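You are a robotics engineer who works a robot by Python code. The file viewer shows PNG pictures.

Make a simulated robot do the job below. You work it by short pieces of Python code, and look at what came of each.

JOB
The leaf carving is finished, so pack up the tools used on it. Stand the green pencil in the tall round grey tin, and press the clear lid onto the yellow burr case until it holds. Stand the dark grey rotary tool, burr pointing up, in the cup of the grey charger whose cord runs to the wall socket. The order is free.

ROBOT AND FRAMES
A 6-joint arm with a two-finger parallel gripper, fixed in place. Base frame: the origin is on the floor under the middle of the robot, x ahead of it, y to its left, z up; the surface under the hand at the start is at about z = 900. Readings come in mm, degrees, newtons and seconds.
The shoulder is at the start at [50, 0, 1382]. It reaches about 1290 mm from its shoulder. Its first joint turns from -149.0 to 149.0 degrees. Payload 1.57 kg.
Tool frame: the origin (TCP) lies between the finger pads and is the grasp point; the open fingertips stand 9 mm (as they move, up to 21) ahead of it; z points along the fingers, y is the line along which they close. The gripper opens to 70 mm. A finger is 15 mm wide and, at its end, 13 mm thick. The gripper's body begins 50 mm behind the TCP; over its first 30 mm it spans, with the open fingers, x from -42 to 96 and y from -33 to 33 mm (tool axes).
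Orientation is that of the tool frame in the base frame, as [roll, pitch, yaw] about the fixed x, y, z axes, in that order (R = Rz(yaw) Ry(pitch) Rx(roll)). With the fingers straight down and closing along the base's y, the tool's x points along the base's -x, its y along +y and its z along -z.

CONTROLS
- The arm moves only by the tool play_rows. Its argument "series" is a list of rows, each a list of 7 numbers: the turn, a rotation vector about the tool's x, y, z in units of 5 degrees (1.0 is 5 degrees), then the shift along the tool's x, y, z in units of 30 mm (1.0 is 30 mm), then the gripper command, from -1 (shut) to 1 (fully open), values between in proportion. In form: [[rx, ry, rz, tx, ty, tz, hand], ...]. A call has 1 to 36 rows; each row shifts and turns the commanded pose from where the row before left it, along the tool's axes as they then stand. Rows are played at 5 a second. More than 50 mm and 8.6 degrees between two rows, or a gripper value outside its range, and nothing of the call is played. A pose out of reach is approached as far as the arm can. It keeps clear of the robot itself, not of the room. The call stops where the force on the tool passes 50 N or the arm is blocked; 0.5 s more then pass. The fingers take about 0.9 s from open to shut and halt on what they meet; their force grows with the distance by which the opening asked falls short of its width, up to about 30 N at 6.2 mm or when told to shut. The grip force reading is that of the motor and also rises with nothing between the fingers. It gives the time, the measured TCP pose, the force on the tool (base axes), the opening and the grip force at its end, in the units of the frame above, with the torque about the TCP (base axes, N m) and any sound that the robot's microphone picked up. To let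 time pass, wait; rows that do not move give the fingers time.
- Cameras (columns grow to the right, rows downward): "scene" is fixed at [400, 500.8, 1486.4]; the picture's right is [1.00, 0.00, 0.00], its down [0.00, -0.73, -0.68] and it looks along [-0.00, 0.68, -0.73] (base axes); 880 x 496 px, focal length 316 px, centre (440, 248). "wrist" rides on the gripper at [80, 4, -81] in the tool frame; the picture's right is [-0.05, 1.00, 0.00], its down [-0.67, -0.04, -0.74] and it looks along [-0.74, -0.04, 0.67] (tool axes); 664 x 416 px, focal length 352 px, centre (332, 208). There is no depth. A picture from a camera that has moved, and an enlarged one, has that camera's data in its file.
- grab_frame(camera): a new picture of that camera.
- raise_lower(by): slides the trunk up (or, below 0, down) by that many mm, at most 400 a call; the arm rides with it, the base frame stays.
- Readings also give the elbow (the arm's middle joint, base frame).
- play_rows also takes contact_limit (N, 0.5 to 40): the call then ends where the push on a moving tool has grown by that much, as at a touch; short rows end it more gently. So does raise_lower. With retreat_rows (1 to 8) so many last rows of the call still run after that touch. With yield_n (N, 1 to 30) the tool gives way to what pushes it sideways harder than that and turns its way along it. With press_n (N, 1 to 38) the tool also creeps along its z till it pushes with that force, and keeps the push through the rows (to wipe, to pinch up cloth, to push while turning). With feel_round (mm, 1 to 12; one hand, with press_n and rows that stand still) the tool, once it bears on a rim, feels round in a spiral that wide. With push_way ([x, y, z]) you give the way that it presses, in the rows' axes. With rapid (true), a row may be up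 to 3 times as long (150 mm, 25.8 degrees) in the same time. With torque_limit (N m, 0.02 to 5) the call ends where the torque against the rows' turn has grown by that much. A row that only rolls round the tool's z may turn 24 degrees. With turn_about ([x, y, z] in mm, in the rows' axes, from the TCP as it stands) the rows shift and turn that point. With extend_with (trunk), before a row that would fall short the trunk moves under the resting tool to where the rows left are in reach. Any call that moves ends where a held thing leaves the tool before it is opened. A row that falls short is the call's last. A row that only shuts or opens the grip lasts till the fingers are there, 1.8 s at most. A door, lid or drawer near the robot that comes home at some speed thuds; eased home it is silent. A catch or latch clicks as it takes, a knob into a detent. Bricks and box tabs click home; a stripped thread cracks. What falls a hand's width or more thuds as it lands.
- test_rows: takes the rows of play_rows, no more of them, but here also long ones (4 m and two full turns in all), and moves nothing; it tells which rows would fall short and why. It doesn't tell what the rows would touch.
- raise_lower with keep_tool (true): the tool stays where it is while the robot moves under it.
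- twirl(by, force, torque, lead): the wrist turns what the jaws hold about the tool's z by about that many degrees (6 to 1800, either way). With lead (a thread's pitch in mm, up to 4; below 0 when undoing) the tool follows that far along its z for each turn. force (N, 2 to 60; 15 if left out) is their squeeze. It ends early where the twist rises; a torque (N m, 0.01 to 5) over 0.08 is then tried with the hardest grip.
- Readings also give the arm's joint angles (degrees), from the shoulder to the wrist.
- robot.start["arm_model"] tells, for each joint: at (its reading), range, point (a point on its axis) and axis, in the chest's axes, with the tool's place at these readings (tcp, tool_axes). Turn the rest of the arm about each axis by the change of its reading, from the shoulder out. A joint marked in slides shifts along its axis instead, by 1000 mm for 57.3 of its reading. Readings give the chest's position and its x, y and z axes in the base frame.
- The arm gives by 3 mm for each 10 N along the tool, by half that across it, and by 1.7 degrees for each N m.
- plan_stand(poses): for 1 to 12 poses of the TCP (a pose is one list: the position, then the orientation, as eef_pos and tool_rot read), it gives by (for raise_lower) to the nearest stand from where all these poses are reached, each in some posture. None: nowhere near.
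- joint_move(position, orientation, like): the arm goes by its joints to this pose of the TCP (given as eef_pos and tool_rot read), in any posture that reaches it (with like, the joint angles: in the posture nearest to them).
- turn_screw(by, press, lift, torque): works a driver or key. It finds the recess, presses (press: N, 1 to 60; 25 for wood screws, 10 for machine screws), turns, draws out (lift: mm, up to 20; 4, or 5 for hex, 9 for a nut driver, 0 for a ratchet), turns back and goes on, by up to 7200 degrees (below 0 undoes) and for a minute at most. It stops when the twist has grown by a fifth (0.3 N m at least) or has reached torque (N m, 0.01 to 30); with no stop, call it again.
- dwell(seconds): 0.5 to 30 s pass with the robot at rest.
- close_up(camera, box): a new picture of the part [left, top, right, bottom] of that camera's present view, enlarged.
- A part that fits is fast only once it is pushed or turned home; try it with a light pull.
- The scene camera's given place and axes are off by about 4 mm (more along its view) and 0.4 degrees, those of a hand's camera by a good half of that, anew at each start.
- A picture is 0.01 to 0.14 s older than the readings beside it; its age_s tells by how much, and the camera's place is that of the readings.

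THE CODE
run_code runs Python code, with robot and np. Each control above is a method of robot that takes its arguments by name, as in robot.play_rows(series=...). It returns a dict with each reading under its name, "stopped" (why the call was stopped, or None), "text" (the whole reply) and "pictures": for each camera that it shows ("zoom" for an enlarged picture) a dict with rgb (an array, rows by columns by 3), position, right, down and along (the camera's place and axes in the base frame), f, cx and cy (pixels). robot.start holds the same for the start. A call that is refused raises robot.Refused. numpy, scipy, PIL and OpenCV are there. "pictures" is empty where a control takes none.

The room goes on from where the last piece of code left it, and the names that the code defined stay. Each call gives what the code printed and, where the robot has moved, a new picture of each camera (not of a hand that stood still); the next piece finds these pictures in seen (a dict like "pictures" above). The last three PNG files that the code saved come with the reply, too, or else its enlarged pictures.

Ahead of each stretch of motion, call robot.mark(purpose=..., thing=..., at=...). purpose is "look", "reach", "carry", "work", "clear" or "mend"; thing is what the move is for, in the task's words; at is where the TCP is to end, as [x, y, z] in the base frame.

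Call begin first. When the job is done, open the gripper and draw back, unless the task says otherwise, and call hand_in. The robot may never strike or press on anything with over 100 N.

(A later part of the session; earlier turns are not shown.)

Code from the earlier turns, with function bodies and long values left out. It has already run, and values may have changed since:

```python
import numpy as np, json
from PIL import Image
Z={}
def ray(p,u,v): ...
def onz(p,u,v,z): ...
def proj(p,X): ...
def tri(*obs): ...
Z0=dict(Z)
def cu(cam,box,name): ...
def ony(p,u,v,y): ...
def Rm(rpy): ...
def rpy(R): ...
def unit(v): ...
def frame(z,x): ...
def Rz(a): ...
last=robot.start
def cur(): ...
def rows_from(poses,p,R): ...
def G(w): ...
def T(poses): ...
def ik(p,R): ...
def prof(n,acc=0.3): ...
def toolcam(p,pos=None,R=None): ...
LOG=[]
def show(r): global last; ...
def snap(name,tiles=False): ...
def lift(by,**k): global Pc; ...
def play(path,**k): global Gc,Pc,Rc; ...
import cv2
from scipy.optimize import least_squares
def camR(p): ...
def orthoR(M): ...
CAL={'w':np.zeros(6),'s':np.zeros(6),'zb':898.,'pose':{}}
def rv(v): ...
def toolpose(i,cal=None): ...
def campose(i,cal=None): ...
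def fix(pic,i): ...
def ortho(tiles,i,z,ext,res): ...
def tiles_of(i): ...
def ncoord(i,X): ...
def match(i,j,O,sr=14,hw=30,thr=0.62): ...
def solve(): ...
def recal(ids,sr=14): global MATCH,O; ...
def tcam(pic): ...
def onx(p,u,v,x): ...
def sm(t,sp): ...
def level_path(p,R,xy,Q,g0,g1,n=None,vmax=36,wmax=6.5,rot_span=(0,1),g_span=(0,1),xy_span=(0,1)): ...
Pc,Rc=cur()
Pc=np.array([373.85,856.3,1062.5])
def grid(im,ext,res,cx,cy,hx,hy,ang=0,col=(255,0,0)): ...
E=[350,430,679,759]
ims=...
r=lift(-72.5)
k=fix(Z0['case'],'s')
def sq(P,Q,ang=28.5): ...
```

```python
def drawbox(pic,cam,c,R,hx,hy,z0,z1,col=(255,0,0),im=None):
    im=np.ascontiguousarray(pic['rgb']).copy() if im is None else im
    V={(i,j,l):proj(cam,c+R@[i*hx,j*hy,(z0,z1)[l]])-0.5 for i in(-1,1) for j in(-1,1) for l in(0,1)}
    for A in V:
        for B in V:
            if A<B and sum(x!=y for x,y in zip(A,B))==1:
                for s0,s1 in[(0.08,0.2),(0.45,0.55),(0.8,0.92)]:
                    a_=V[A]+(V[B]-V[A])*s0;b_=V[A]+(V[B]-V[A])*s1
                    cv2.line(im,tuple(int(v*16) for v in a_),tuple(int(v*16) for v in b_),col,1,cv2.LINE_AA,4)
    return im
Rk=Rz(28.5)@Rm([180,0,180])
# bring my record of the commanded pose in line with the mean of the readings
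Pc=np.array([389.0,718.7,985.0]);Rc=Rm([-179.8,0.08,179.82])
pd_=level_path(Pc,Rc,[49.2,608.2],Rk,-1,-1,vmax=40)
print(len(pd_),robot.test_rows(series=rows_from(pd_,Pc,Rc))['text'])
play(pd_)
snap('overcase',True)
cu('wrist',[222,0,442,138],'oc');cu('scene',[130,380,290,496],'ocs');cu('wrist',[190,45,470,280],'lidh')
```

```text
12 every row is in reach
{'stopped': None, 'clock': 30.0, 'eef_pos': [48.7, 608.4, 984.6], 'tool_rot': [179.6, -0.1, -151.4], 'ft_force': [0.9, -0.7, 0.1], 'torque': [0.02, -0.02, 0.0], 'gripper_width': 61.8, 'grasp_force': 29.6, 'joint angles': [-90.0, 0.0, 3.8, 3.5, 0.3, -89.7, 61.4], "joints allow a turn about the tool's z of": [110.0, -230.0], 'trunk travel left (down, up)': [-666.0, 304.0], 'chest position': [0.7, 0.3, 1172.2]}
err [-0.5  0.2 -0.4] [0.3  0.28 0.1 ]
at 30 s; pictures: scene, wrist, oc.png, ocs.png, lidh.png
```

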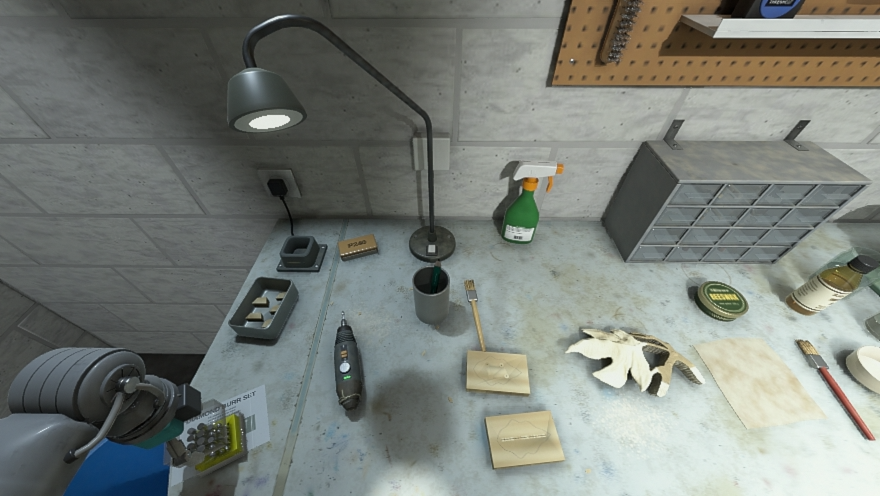

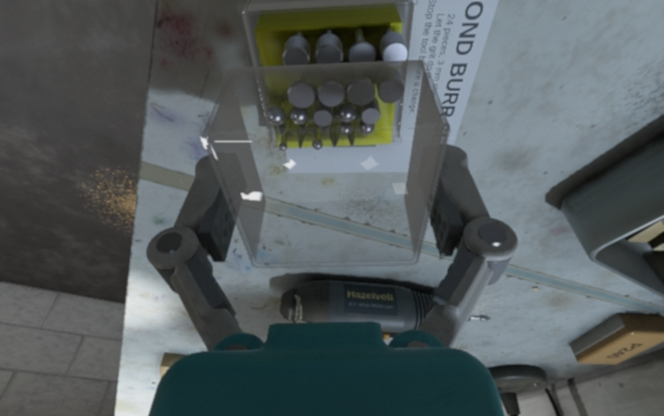

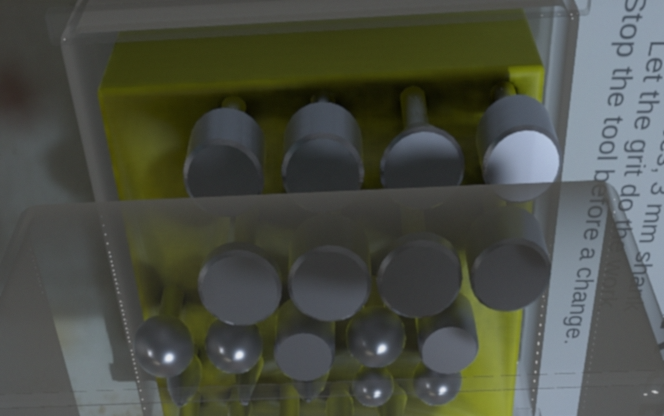

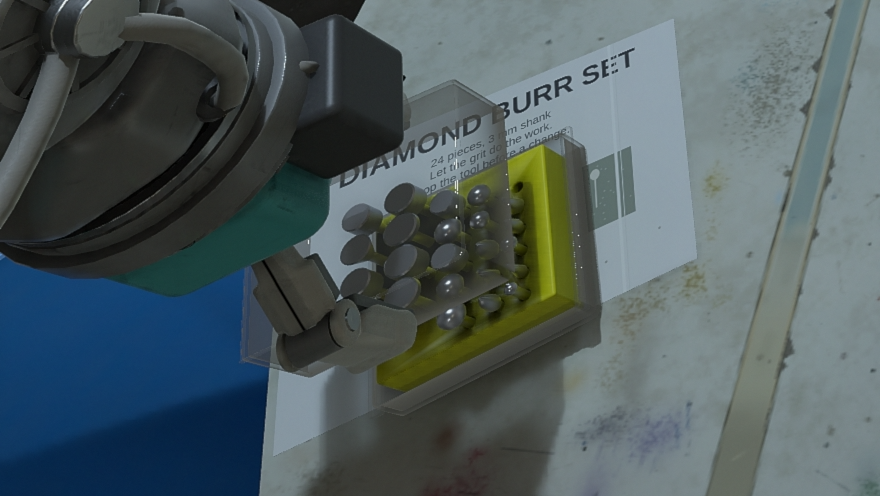

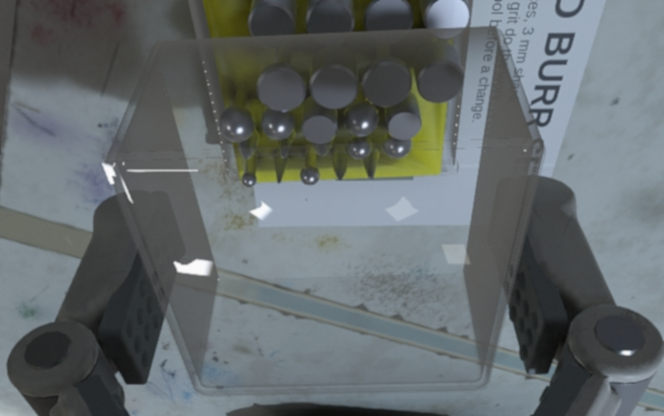

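```python
EXT=[-20,640,520,1100]
recal([0,1,2,4,8,11],12)
tp,tR=toolpose(11);print(tp,rpy(tR))
Z0['oc']=Z['oc'];Z0['lidh']=Z['lidh']
k=fix(Z0['case'],'s');oc=fix(Z['oc'],11);lh=fix(Z['lidh'],11)
print('yellow near-left',tri((k,286,387),(oc,98,89)))
print('yellow far-right',tri((k,519.5,52),(lh,442,175)))
print('yellow near-right',tri((k,537,261),(lh,232,184)))
print('burr top',tri((k,257,295),(oc,224,175)),tri((k,258,156),(oc,522,164)))
cu('scene',[160,392,256,480],'ocs')
Z0['ocs']=Z['ocs']
Image.fromarray(Z['ocs']['rgb'][10:490,170:690]).resize((1300,1200),Image.BICUBIC).point(lambda v:min(255,int(v*1.7))).save('a.png')
```

```text
w [-0.06 -0.38 -0.12 -0.03 -0.05 -0.19] [0.99 0.66 0.8  0.03 0.05 0.05]
s [-1.13 -0.73 -3.14 -0.18 -0.24 -0.28] [0.58 0.93 1.14 0.01 0.04 0.05]
zb 899.5089259019334 0.801024886743644
{0: array([ 0.1 , -0.37, -0.38, -0.06,  0.02, -0.03]), 1: array([-0.05, -0.1 , -0.25, -0.02, -0.05,  0.01]), 2: array([-0.11,  0.02,  0.23,  0.01,  0.03, -0.04]), 4: array([ 0.27,  0.15,  0.19, -0.01,  0.02,  0.03]), 8: array([-0.13, -0.19,  0.27,  0.01, -0.05,  0.05]), 11: array([-0.06,  0.49, -0.08,  0.04,  0.06, -0.02])}
{('s', 0): (298, 0.04), ('s', 1): (90, 0.05), ('s', 2): (86, 0.03), ('s', 4): (168, 0.03), ('s', 8): (96, 0.04), ('s', 11): (126, 0.05), (0, 1): (95, 0.05), (0, 2): (76, 0.04), (0, 4): (106, 0.05), (0, 8): (78, 0.08), (0, 11): (82, 0.05), (1, 2): (20, 0.03), (1, 4): (28, 0.07), (1, 8): (18, 0.03), (1, 11): (16, 0.05), (2, 4): (69, 0.03), (2, 8): (19, 0.05), (2, 11): (3, 0.07), (4, 8): (32, 0.05), (4, 11): (7, 0.04), (8, 11): (16, 0.03)}
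[ 48.18 608.24 984.71] [ 179.65   -0.11 -151.45]
yellow near-left (array([ 37.1 , 570.73, 924.18]), [0.1, 0.1])
yellow far-right (array([ 60.38, 647.22, 924.06]), [0.3, 0.3])
yellow near-right (array([ 87.87, 596.61, 925.2 ]), [1.2, 1.2])
burr top (array([ 31.93, 586.9 , 942.77]), [0.0, 0.0]) (array([ 15.86, 617.1 , 943.06]), [0.2, 0.2])
at 30 s; pictures: ocs.png, a.png
```

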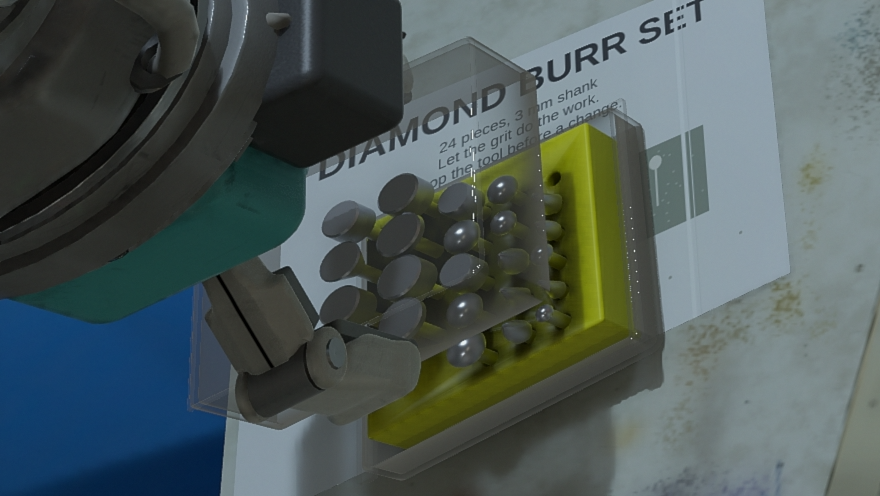

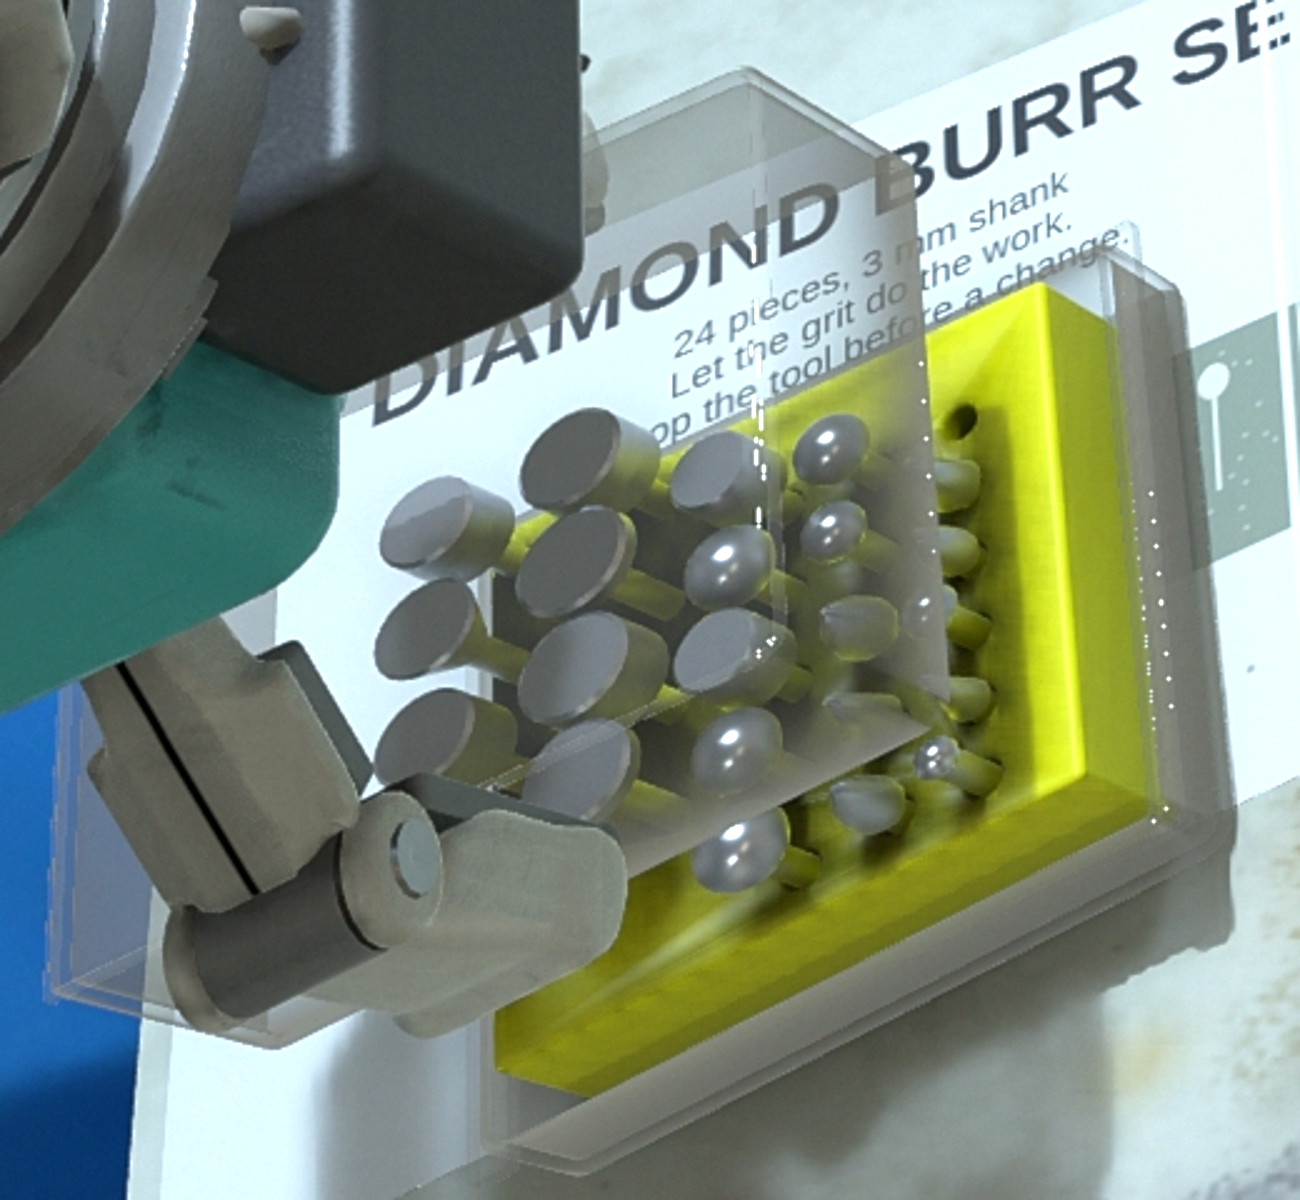

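```python
os_=fix(Z0['ocs'],'s');l1=fix(Z['lidh1'],11);l2=fix(Z['lidh2'],11)
def A_(u,v): return (u/2.5+170,v/2.5+10)
# edge spec: (su,sv,sz) with None for the running axis
obsL=[(os_,A_(*q),e_) for qs,e_ in [([(600,131),(735,70)],(None,1,1)),([(760,70),(900,152)],(1,1,None)),([(916,200),(948,690)],(1,None,0)),([(630,872),(920,738),(290,1044)],(None,-1,0)),([(60,1002),(265,1048)],(-1,-1,None)),([(57,700),(45,990)],(-1,None,1))] for q in qs]
obsL+=[(p,q,e_) for p,qs,e_ in [(l1,[(220,74),(660,55)],(-1,None,0)),(l2,[(10,59),(410,41)],(-1,None,0)),(l1,[(172,105),(75,325)],(-1,-1,None)),(l2,[(450,72),(538,310)],(-1,1,None)),(lh,[(210,394),(470,389)],(1,None,1)),(l1,[(82,410)],(None,-1,1)),(lh,[(188,385)],(None,-1,1)),(l2,[(533,388)],(None,1,1)),(lh,[(491,375)],(None,1,1))] for q in qs]
def edge_res(obs,c,R,hx,hy,H,rc=0.5):
    out=[]
    for p,q,e_ in obs:
        o,d=ray(p,*q);ax=[i for i in range(3) if e_[i] is None][0];ins=rc if ax==2 else 0
        P=c+R@[(e_[0] or 0)*(hx-ins),(e_[1] or 0)*(hy-ins),(e_[2] or 0)*H];n=unit(np.cross(d,R[:,ax]));out.append((P-o)@n)
    return np.array(out)
r=least_squares(lambda x:edge_res(obsL,x[:3],Rz(x[5])@rv([x[3],x[4],0]),*x[6:9]),[49,609,960,0,0,28.5,31,30.5,33]);print(r.x,r.fun)
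LID=r.x
obsC=[(p,q,e_) for p,qs,e_ in [(k,[(370,118.5),(510,55)],(None,1,1)),(k,[(521,70),(536,255)],(1,None,1)),(k,[(295,384),(530,264)],(None,-1,1)),(k,[(285.5,330),(286,380)],(-1,None,1)),(oc,[(101,105),(120,190)],(None,-1,1)),(oc,[(110,89),(530,67)],(-1,None,1)),(oc,[(544,85),(519,380)],(None,1,1)),(lh,[(262,183),(430,176)],(1,None,1))] for q in qs]
r=least_squares(lambda x:edge_res(obsC,x[:3],Rz(x[3]),x[4],x[5],0),[49,609,924,28.5,28,28]);print(r.x,r.fun)
CASE=r.x
RL=Rz(LID[5])@rv([LID[3],LID[4],0])
print('lid in tool',tR.T@(LID[:3]-tp))
for nm,p in(('a',os_),('b',lh),('c',oc)):
    im=drawbox(p,p,LID[:3],RL,LID[6],LID[7],0,LID[8]);im=drawbox(p,p,CASE[:3],Rz(CASE[3]),CASE[4],CASE[5],-8,0,(0,80,255),im)
    Image.fromarray(im).save(nm+'.png')
```

```text
[ 48.92 608.55 960.27   0.78   0.01  28.13  30.99  30.69  32.42] [-0.16 -0.01 -0.01 -0.14 -0.05 -0.11  0.53 -0.12 -0.01 -0.01 -0.34  0.17 -0.03 -0.08  0.07  0.03  0.21  0.08 -0.09 -0.15 -0.09  0.15  0.33 -0.19
 -0.54  0.13  0.15]
[ 48.76 609.07 924.29  28.58  28.49  28.14] [ 0.32 -0.21 -0.02  0.08 -0.27  0.11  0.01 -0.02 -0.02  0.17  0.09 -0.08 -0.23  0.13  0.01 -0.08]
lid in tool [-0.85 -0.23 24.44]
at 30 s; pictures: a.png, b.png, c.png
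```

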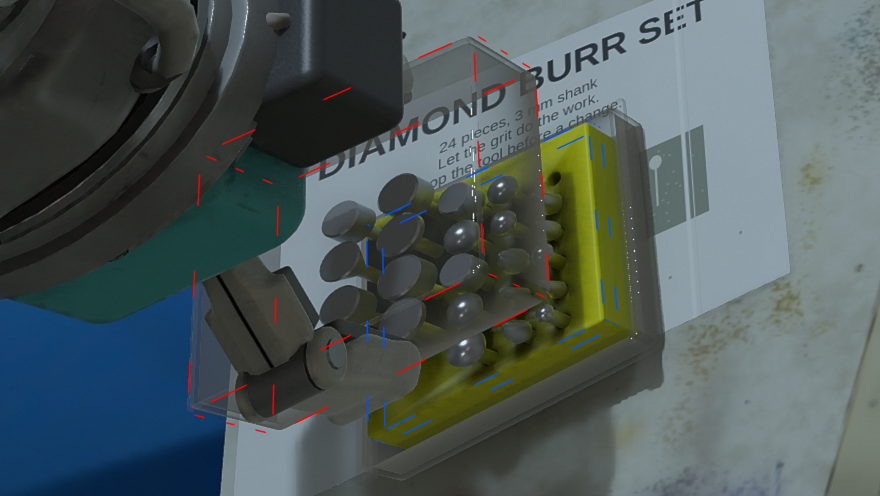

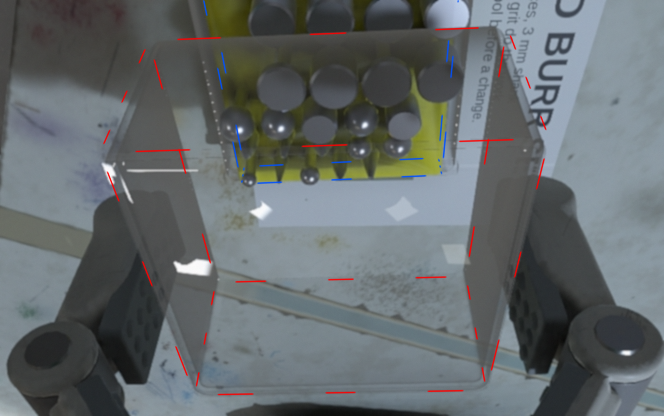

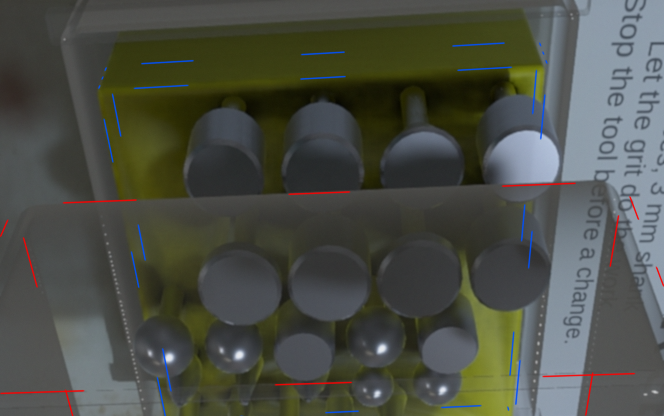

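```python
r=lift(-31)
if r['stopped'] is None and abs(r['ft_force'][2])<2.5:
    robot.mark(purpose='work',thing='clear lid',at=[48.5,608.4,936])
    r=lift(-22,contact_limit=6.0)
snap('lidtouch')
print('lid bottom z',last['eef_pos'][2]-24.44)
cu('wrist',[190,25,470,260],'b');cu('scene',[170,400,266,488],'a');
```

```text
{'stopped': None, 'clock': 31.0, 'eef_pos': [48.4, 608.1, 954.3], 'tool_rot': [179.8, 0.1, -151.5], 'ft_force': [0.7, -0.9, 1.5], 'torque': [0.02, -0.01, -0.01], 'gripper_width': 61.8, 'grasp_force': 29.8, 'joint angles': [-90.1, 0.0, 3.8, 3.5, 0.0, -89.8, 61.6], 'trunk travel left (down, up)': [-635.0, 335.0], 'chest position': [-0.3, 0.6, 1139.6]}
Pc [ 49.2 608.2 954. ]
{'stopped': 'the force on the tool changed by as much as was asked; the commanded pose is now the measured one', 'clock': 32.1, 'eef_pos': [49.2, 607.2, 952.7], 'tool_rot': [179.8, 0.0, -151.5], 'ft_force': [0.0, -0.4, 0.6], 'torque': [0.0, 0.0, 0.01], 'gripper_width': 61.8, 'grasp_force': 29.1, 'joint angles': [-90.0, 0.0, 3.8, 3.5, 0.1, -89.9, 61.5], 'trunk travel left (down, up)': [-634.0, 336.0], 'chest position': [0.8, -0.0, 1139.6]}
clock: 32.1
eef_pos: [49.2, 607.2, 952.7]
tool_rot: [179.8, 0.0, -151.5]
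ft_force: [0.0, -0.4, 0.6]
torque: [0.0, 0.0, 0.01]
gripper_width: 61.8
grasp_force: 29.1
joint angles: [-90.0, 0.0, 3.8, 3.5, 0.1, -89.9, 61.5]
elbow: [51.5, 509.6, 1138.5]
trunk travel left (down, up): [-634.0, 336.0]
chest position: [0.8, -0.0, 1139.6]
chest axes: [[1.0, 0.0, 0.0002], [0.0, 1.0, -0.0001], [-0.0002, 0.0001, 1.0]]
stopped: the force on the tool changed by as much as was asked; the commanded pose is now the measured one
Pc [ 49.2 608.2 952.7]
lid bottom z 928.26
at 32 s; pictures: scene, wrist, b.png, a.png
```

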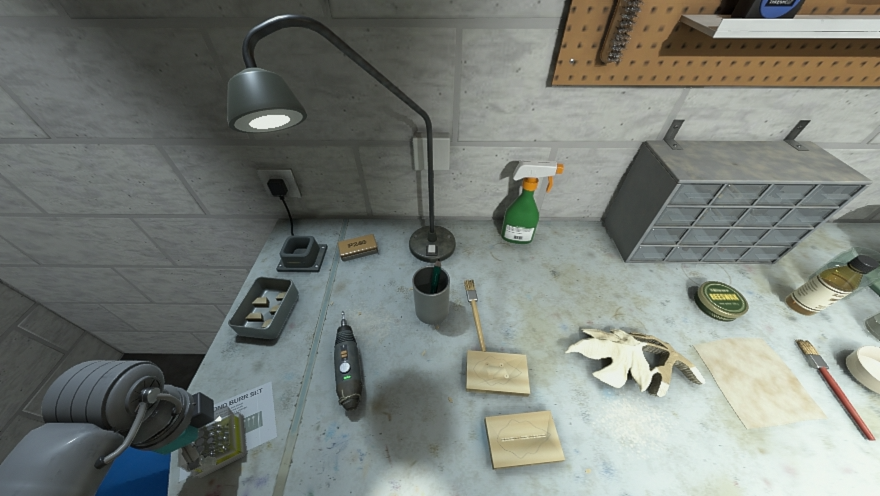

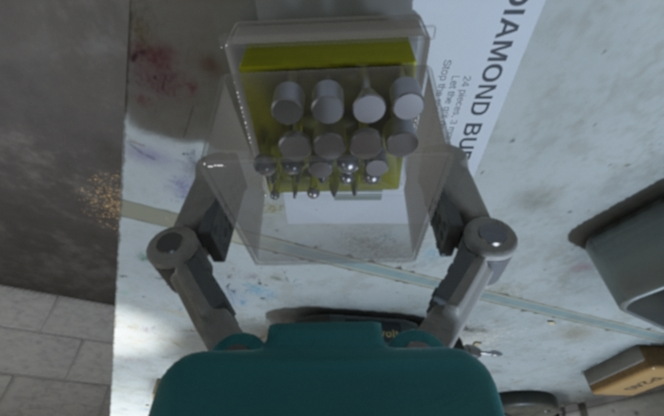

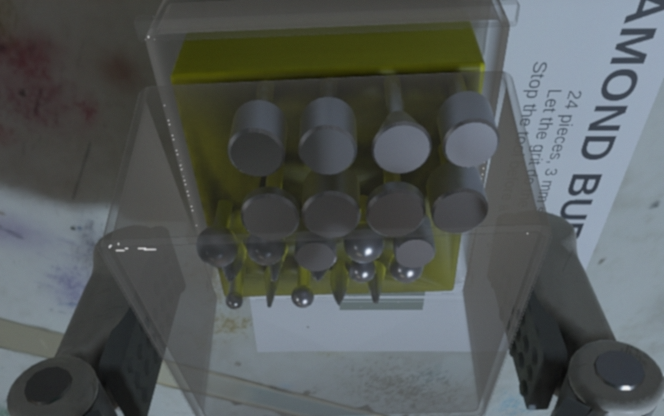

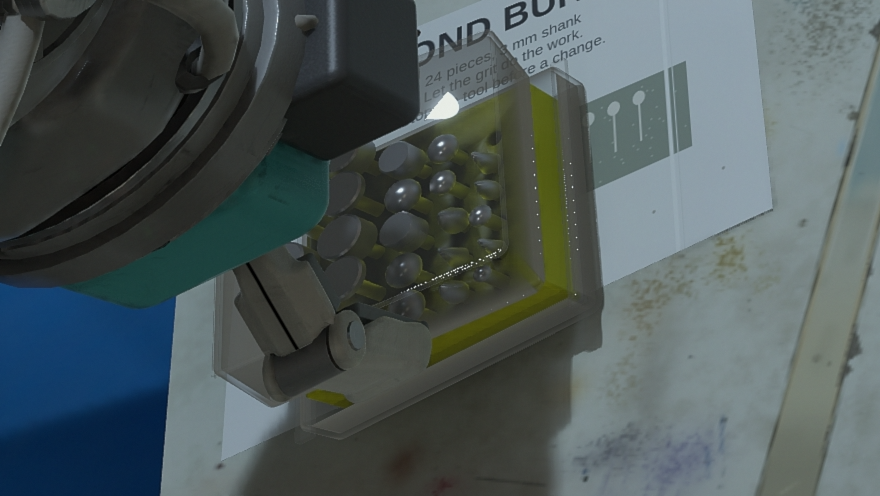

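```python
snap('lidtouch2',True)
recal([0,1,2,8,11,13],12)
tp,tR=toolpose(13);print(tp,rpy(tR))
cu('scene',[176,405,266,488],'s13');cu('wrist',[190,5,470,280],'w13')
s13=fix(Z['s13'],'s');w13=fix(Z['w13'],13)
t11,R11=toolpose(11)
lid_t=R11.T@(LID[:3]-t11);lid_R=R11.T@RL
def br(im,g=1.6): return np.clip(im.astype(float)*g,0,255).astype(np.uint8)
def up(p,s=2):
    q=dict(p);q['rgb']=br(cv2.resize(np.ascontiguousarray(p['rgb']),None,fx=s,fy=s,interpolation=cv2.INTER_CUBIC))
    for k_ in('f','cx','cy'): q[k_]=p[k_]*s
    return q
for nm,p in(('a',up(s13)),('b',up(w13))):
    im=drawbox(p,p,tp+tR@lid_t,tR@lid_R,LID[6],LID[7],0,LID[8]);im=drawbox(p,p,CASE[:3],Rz(CASE[3]),CASE[4],CASE[5],-8,0,(0,80,255),im)
    Image.fromarray(im).save(nm+'.png')
```

```text
w [ 0.36 -0.63  0.42 -0.03 -0.02 -0.21] [0.89 0.75 0.88 0.03 0.05 0.06]
s [-0.92 -0.81 -2.27 -0.19 -0.25 -0.29] [0.61 0.97 1.1  0.01 0.05 0.05]
zb 899.2174426865078 0.9246588277722945
{0: array([ 0.19, -0.32, -0.32, -0.07,  0.02, -0.05]), 1: array([ 0.03, -0.06, -0.07, -0.02, -0.05, -0.01]), 2: array([ 0.1 ,  0.08,  0.43, -0.01,  0.03, -0.06]), 8: array([-0.18, -0.14,  0.45, -0.  , -0.05,  0.03]), 11: array([ 0.31,  0.5 ,  0.09,  0.03,  0.05, -0.04]), 13: array([-0.44, -0.06, -0.58,  0.01,  0.03,  0.13])}
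{('s', 0): (300, 0.04), ('s', 1): (91, 0.04), ('s', 2): (86, 0.04), ('s', 8): (97, 0.04), ('s', 11): (127, 0.04), ('s', 13): (107, 0.05), (0, 1): (94, 0.04), (0, 2): (76, 0.04), (0, 8): (77, 0.08), (0, 11): (83, 0.04), (0, 13): (69, 0.06), (1, 2): (21, 0.04), (1, 8): (18, 0.03), (1, 11): (17, 0.04), (1, 13): (23, 0.07), (2, 8): (19, 0.05), (2, 11): (3, 0.08), (2, 13): (5, 0.06), (8, 11): (16, 0.04), (8, 13): (9, 0.06), (11, 13): (108, 0.05)}
[ 48.48 608.   952.69] [ 179.93   -0.06 -151.54]
at 32 s; pictures: w13.png, a.png, b.png
```

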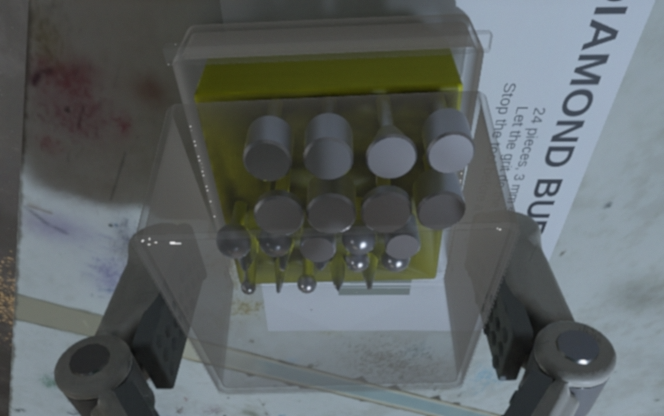

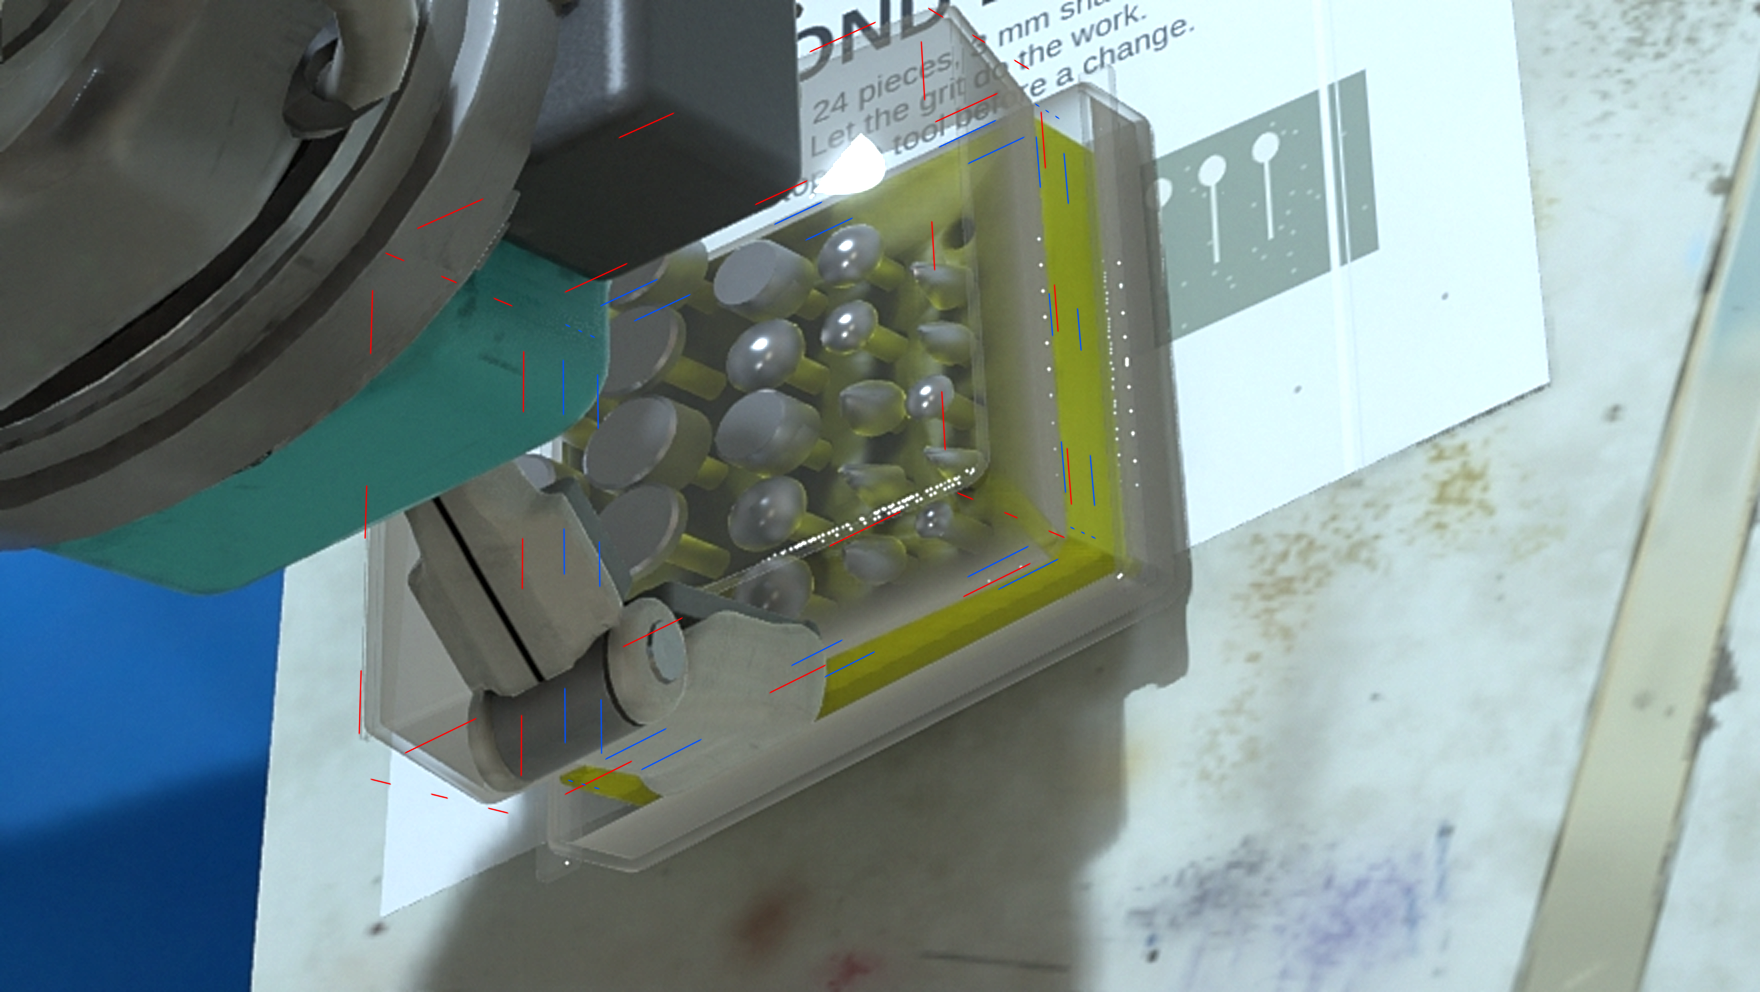

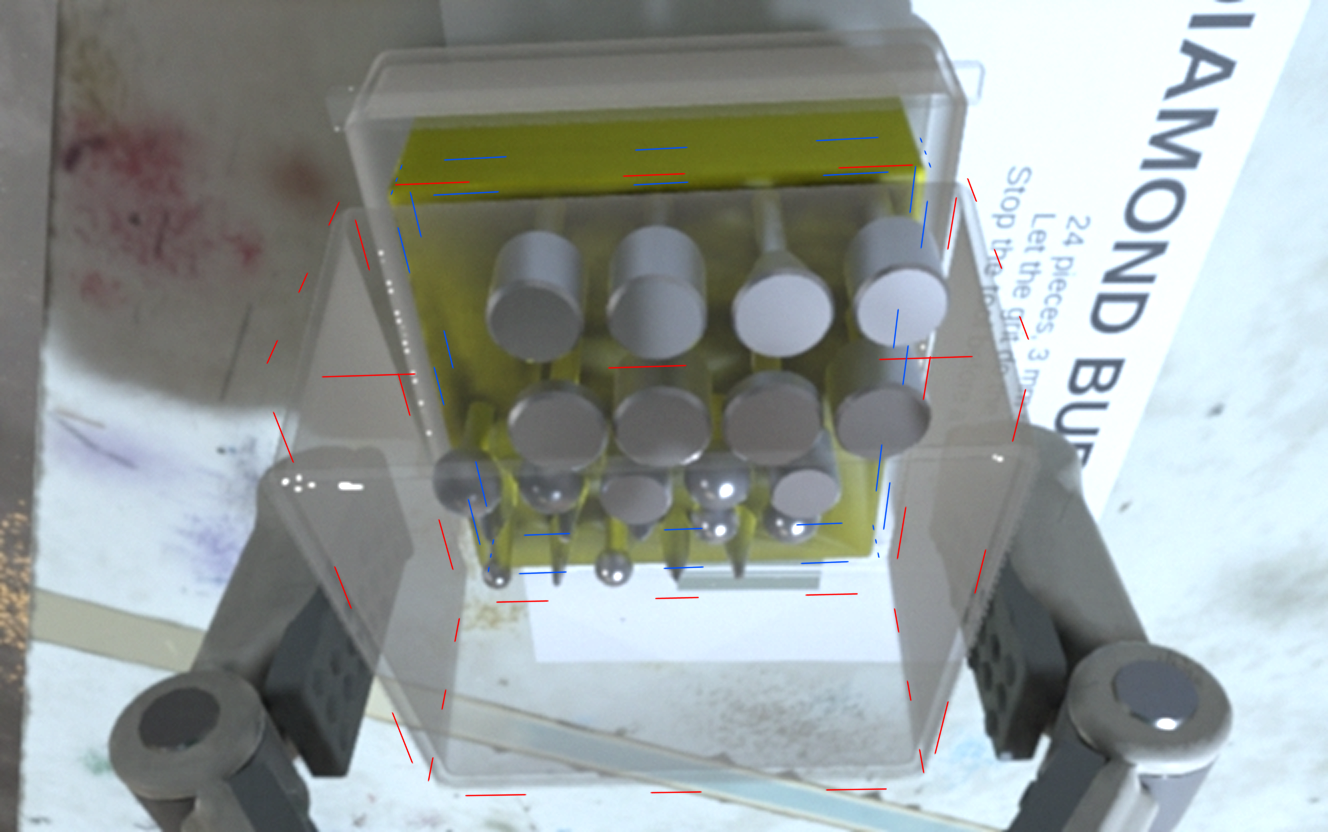

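```python
S2=up(s13);W2=up(w13)
obs2=[(p,q,e_) for p,qs,e_ in [(S2,[(820,50),(935,7)],(None,1,1)),(S2,[(965,18),(1025,92)],(1,1,None)),(S2,[(1040,150),(1064,530)],(1,None,0)),(S2,[(835,657),(1045,565),(530,792)],(None,-1,0)),(S2,[(380,747),(475,800)],(-1,-1,None)),(S2,[(368,540),(362,725)],(-1,None,1)),
 (W2,[(420,205),(900,184)],(-1,None,0)),(W2,[(335,230),(275,460)],(-1,-1,None)),(W2,[(972,200),(1028,420)],(-1,1,None)),(W2,[(470,786),(900,778)],(1,None,1)),(W2,[(420,758)],(None,-1,1)),(W2,[(945,735)],(None,1,1))] for q in qs]
r=least_squares(lambda x:edge_res(obs2,x[:3],Rz(x[5])@rv([x[3],x[4],0]),*LID[6:9]),[49,609,935,0,10,28.5]);print(r.x,r.fun)
L2=r.x;RL2=Rz(L2[5])@rv([L2[3],L2[4],0])
k=fix(Z0['case'],'s');oc=fix(Z0['oc'],11);lh=fix(Z0['lidh'],11)
c0=np.array([*CASE[:2],0]);U=Rz(-CASE[3])
for su in(-1,1): print('edge',su,U@(L2[:3]+RL2@[su*31,0,0]-c0))
print('before: near-left',U@(tri((k,286,387),(oc,98,89))[0]-c0),'far-right',U@(tri((k,519.5,52),(lh,442,175))[0]-c0))
print('now: near-left',U@(tri((S2,560,781),(W2,388,200))[0]-c0),'others',[U@(onz(W2,*q,924.1)-c0) for q in[(924,168),(872,557),(478,568)]])
print('balls before',[U@(onz(k,*q,936)-c0) for q in[(429,122.5),(430,159),(387,173),(471,191)]])
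print('balls now',[U@(onz(S2,*q,936)-c0) for q in[(850,256),(850,327),(765,355),(931,398)]])
for q in [(224,175),(323,171),(422,168),(522,164),(224,141),(323,137),(422,133),(522,129),(484,164),(560,164)]: print(q,U@(onz(oc,*q,942.9)-c0))
for q in [(535,321),(657,317),(783,313),(902,306),(783,272),(783,356),(733,313),(833,313)]: print(q,U@(onz(W2,*q,942.9)-c0))
cu('wrist',[215,10,335,130],'q1');cu('wrist',[335,5,455,125],'q2');cu('scene',[170,450,215,485],'q3')
for n in('q1','q2','q3'): Image.fromarray(up(Z[n])['rgb']).save(n+'.png')
```

```text
[ 47.49 607.54 929.86   0.03   8.72  28.12] [-0.04 -0.14  0.11  0.31 -0.19  0.24 -0.16 -0.19 -0.26  0.05 -0.13  0.05  0.03 -0.05  0.01  0.33  0.32 -0.18 -0.24  0.21 -0.06 -0.06  0.8 ]
edge -1 [-32.48  -0.49 934.55]
edge 1 [ 28.8   -0.98 925.16]
before: near-left [-28.02 -27.79 923.88] far-right [ 28.98  28.22 923.76]
now: near-left [-28.65 -28.27 925.07] others [array([-28.64,  27.38, 924.1 ]), array([ 27.91,  27.04, 924.1 ]), array([ 27.21, -29.36, 924.1 ])]
balls before [array([ 11.56,  14.26, 936.  ]), array([ 11.35,   4.78, 936.  ]), array([  1.39,   6.45, 936.  ]), array([ 20.25,  -8.18, 936.  ])]
balls now [array([ 10.56,  13.32, 936.  ]), array([ 10.15,   4.24, 936.  ]), array([  0.33,   5.85, 936.  ]), array([ 18.89,  -9.49, 936.  ])]
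(224, 175) [-25.04 -11.07 942.9 ]
(323, 171) [-24.89   0.36 942.9 ]
(422, 168) [-24.63  11.74 942.9 ]
(522, 164) [-24.49  23.19 942.9 ]
(224, 141) [-28.9  -10.58 942.9 ]
(323, 137) [-28.75   0.58 942.9 ]
(422, 133) [-28.61  11.7  942.9 ]
(522, 129) [-28.45  22.87 942.9 ]
(484, 164) [-24.72  18.84 942.9 ]
(560, 164) [-24.26  27.55 942.9 ]
(535, 321) [-24.74 -11.82 942.9 ]
(657, 317) [-24.56  -0.2  942.9 ]
(783, 313) [-24.37  11.72 942.9 ]
(902, 306) [-24.54  22.87 942.9 ]
(783, 272) [-28.66  11.61 942.9 ]
(783, 356) [-19.57  11.85 942.9 ]
(733, 313) [-24.62   7.   942.9 ]
(833, 313) [-24.13  16.44 942.9 ]
at 32 s; pictures: q1.png, q2.png, q3.png
```

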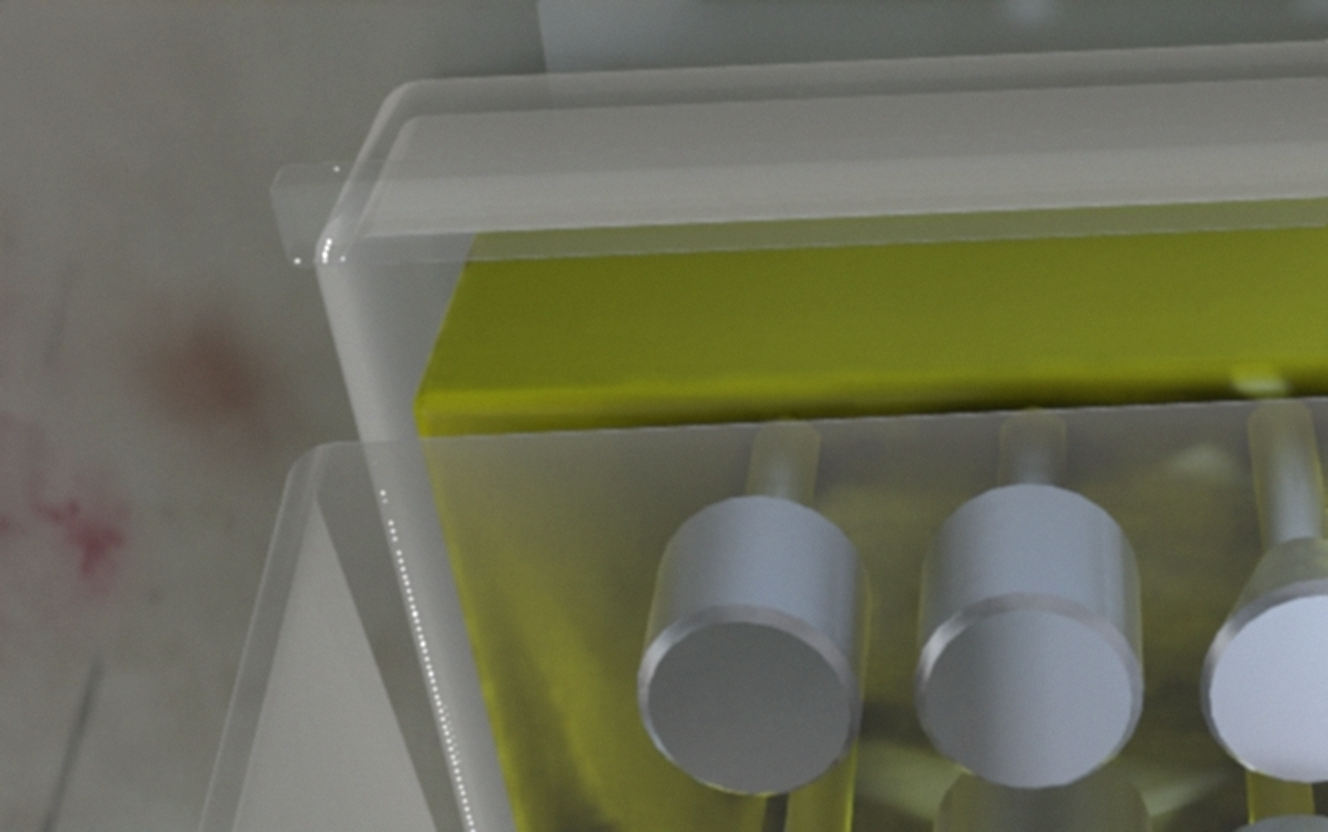

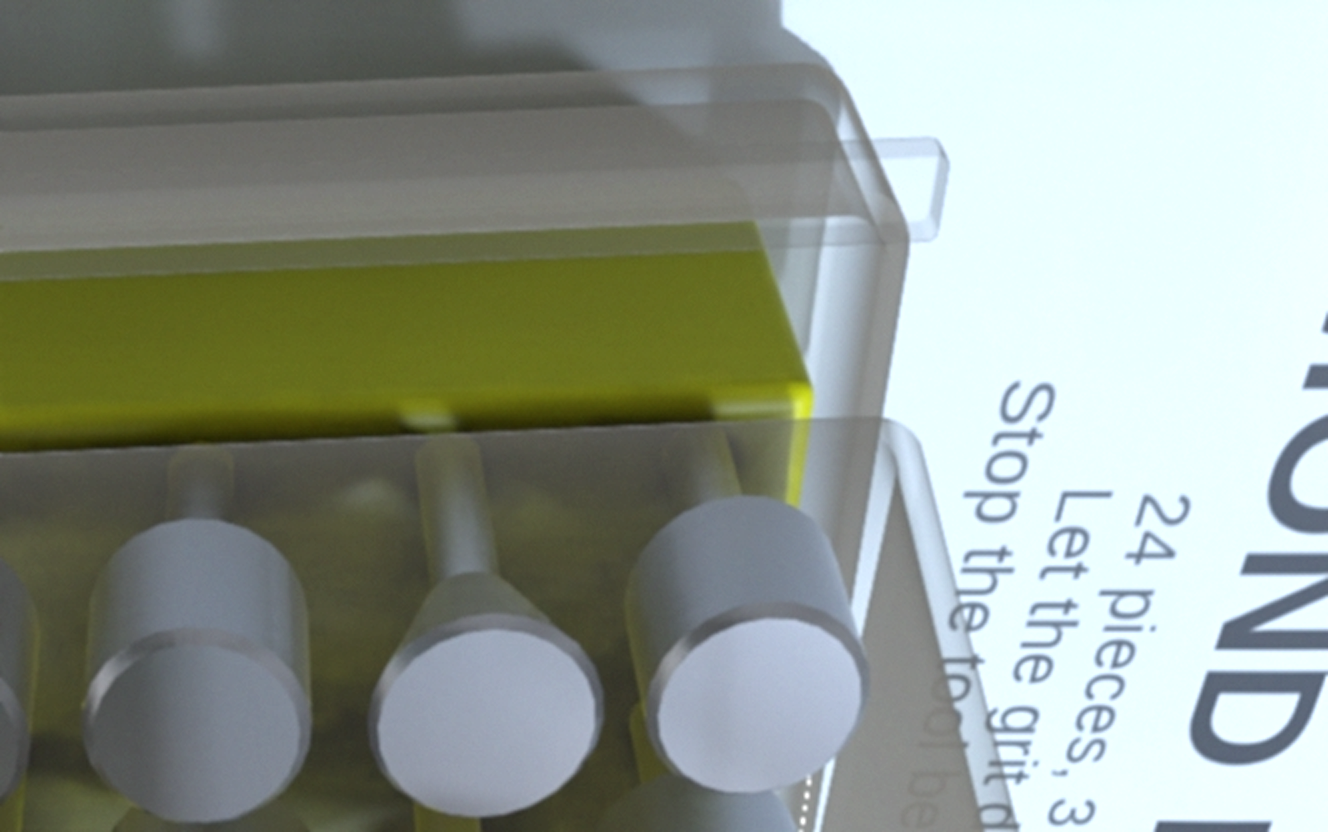

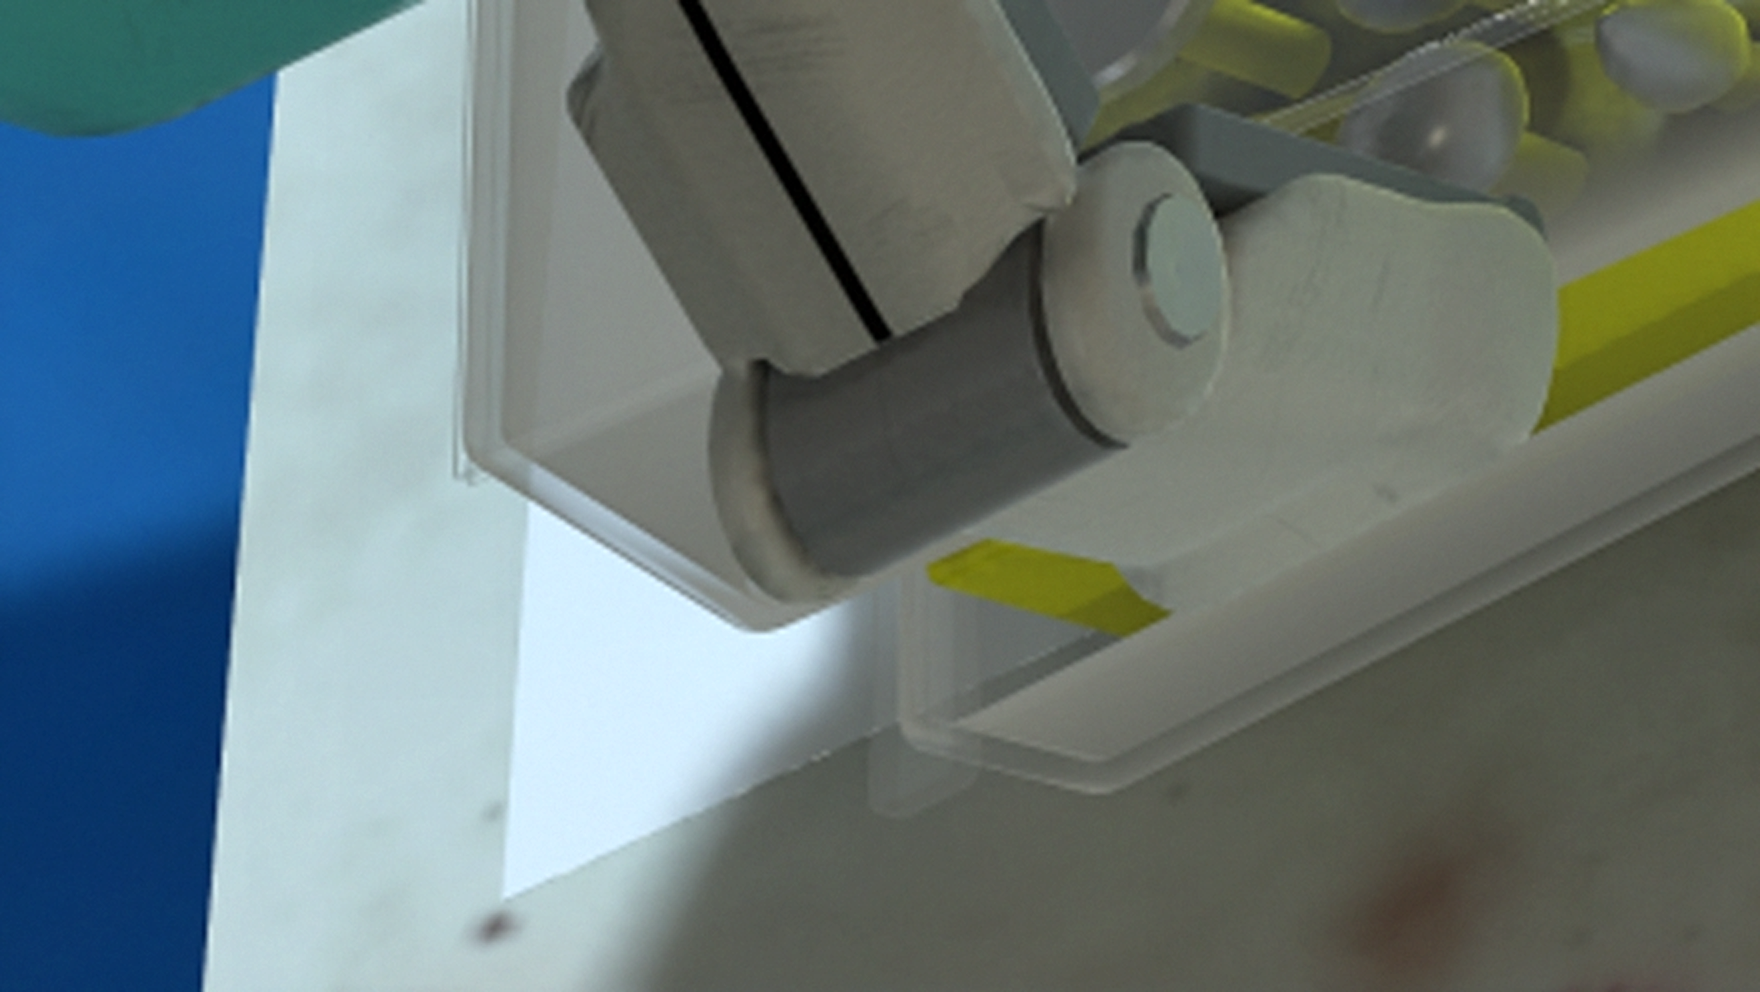

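```python
tp,tR=toolpose(13)
lid_t=tR.T@(L2[:3]-tp);lid_R=tR.T@RL2
Pc,Rc=tp.copy(),tR.copy()
Q=Rz(28.2)@lid_R.T
tgt=c0+U.T@np.array([-1.4,-0.65,0])
xy=(tgt-Q@lid_t)[:2]
pe=level_path(Pc,Rc,xy,Q,-1,-1,n=6)
for q,Qi,g in pe:
    c_=q+Qi@lid_t;R_=Qi@lid_R
    print(q,U@(c_+R_@[-29.5,0,0]-c0),U@(c_+R_@[-29.5,0,10]-c0),U@(c_+R_@[29.5,0,0]-c0))
robot.mark(purpose='mend',thing='clear lid',at=list(map(float,pe[-1][0])))
play(pe)
snap('lidlevel',True)
cu('scene',[176,405,266,488],'s14');cu('wrist',[190,5,470,280],'w14')
recal([0,1,2,8,11,13,14],12)
tp,tR=toolpose(14);print(tp,rpy(tR))
S2=up(fix(Z['s14'],'s'));W2=up(fix(Z['w14'],14))
cc=c0+U.T@np.array([-0.9,-0.6,924.0])
for nm,p in(('a',S2),('b',W2)):
    im=drawbox(p,p,tp+tR@lid_t,tR@lid_R,LID[6],LID[7],0,LID[8]);im=drawbox(p,p,cc,Rz(28.2),CASE[4],CASE[5],-8,0,(0,80,255),im)
    Image.fromarray(im).save(nm+'.png')
print(U@(tp+tR@lid_t-c0))
```

```text
[ 48.24 607.88 952.7 ] [-31.02  -0.5  933.94] [-29.64  -0.51 943.85] [ 27.41  -0.96 925.77]
[ 47.7  607.61 952.86] [-31.04  -0.49 933.19] [-29.96  -0.5  943.14] [ 27.61  -0.93 926.81]
[ 47.12 607.32 953.21] [-31.03  -0.48 932.61] [-30.27  -0.48 942.58] [ 27.79  -0.91 928.12]
[ 46.54 607.04 953.76] [-31.    -0.47 932.23] [-30.56  -0.47 942.22] [ 27.95  -0.88 929.66]
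[ 46.   606.77 954.46] [-30.93  -0.46 932.08] [-30.8   -0.46 942.08] [ 28.06  -0.86 931.3 ]
[ 45.76 606.65 954.81] [-30.9   -0.45 932.08] [-30.9   -0.45 942.08] [ 28.1   -0.85 932.08]
{'stopped': None, 'clock': 33.7, 'eef_pos': [47.3, 606.1, 955.0], 'tool_rot': [-179.8, 8.8, -151.4], 'ft_force': [-0.1, 0.5, 0.5], 'torque': [0.04, -0.01, 0.01], 'gripper_width': 61.8, 'grasp_force': 29.1, 'joint angles': [-92.7, 0.0, 3.4, 3.1, -7.8, -86.3, 64.3], "joints allow a turn about the tool's z of": [100.0, -230.0], 'trunk travel left (down, up)': [-634.0, 336.0], 'chest position': [0.9, -0.0, 1139.7]}
err [ 1.54 -0.55  0.19] [-0.1  -0.21  0.03]
w [ 0.49 -0.49  0.41 -0.01 -0.01 -0.22] [0.85 0.73 0.85 0.02 0.05 0.05]
s [-0.84 -0.97 -2.09 -0.18 -0.27 -0.31] [0.56 0.93 1.1  0.01 0.05 0.05]
zb 899.4729422873208 0.9026898723183824
{0: array([ 0.29, -0.45, -0.33, -0.07, -0.  , -0.04]), 1: array([ 0.14, -0.17,  0.03, -0.02, -0.07,  0.  ]), 2: array([ 0.04,  0.1 ,  0.54, -0.02,  0.01, -0.04]), 8: array([-0.23, -0.15,  0.54,  0.  , -0.06,  0.04]), 11: array([ 0.58,  0.36,  0.18,  0.04,  0.04, -0.03]), 13: array([-0.17, -0.22, -0.46,  0.02,  0.02,  0.15]), 14: array([-0.63,  0.55, -0.5 , -0.04,  0.09, -0.06])}
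{('s', 0): (295, 0.04), ('s', 1): (90, 0.05), ('s', 2): (87, 0.03), ('s', 8): (96, 0.04), ('s', 11): (127, 0.04), ('s', 13): (111, 0.04), ('s', 14): (90, 0.07), (0, 1): (92, 0.04), (0, 2): (76, 0.04), (0, 8): (77, 0.07), (0, 11): (84, 0.04), (0, 13): (76, 0.05), (0, 14): (47, 0.08), (1, 2): (20, 0.03), (1, 8): (18, 0.03), (1, 11): (16, 0.04), (1, 13): (23, 0.04), (1, 14): (8, 0.08), (2, 8): (19, 0.05), (2, 11): (3, 0.05), (2, 13): (5, 0.06), (8, 11): (16, 0.03), (8, 13): (10, 0.04), (11, 13): (110, 0.03), (11, 14): (91, 0.07), (13, 14): (81, 0.07)}
[ 46.51 606.76 954.88] [-179.9     8.57 -151.43]
[ -0.73  -0.95 932.14]
at 34 s; pictures: scene, wrist, w14.png, a.png, b.png
```

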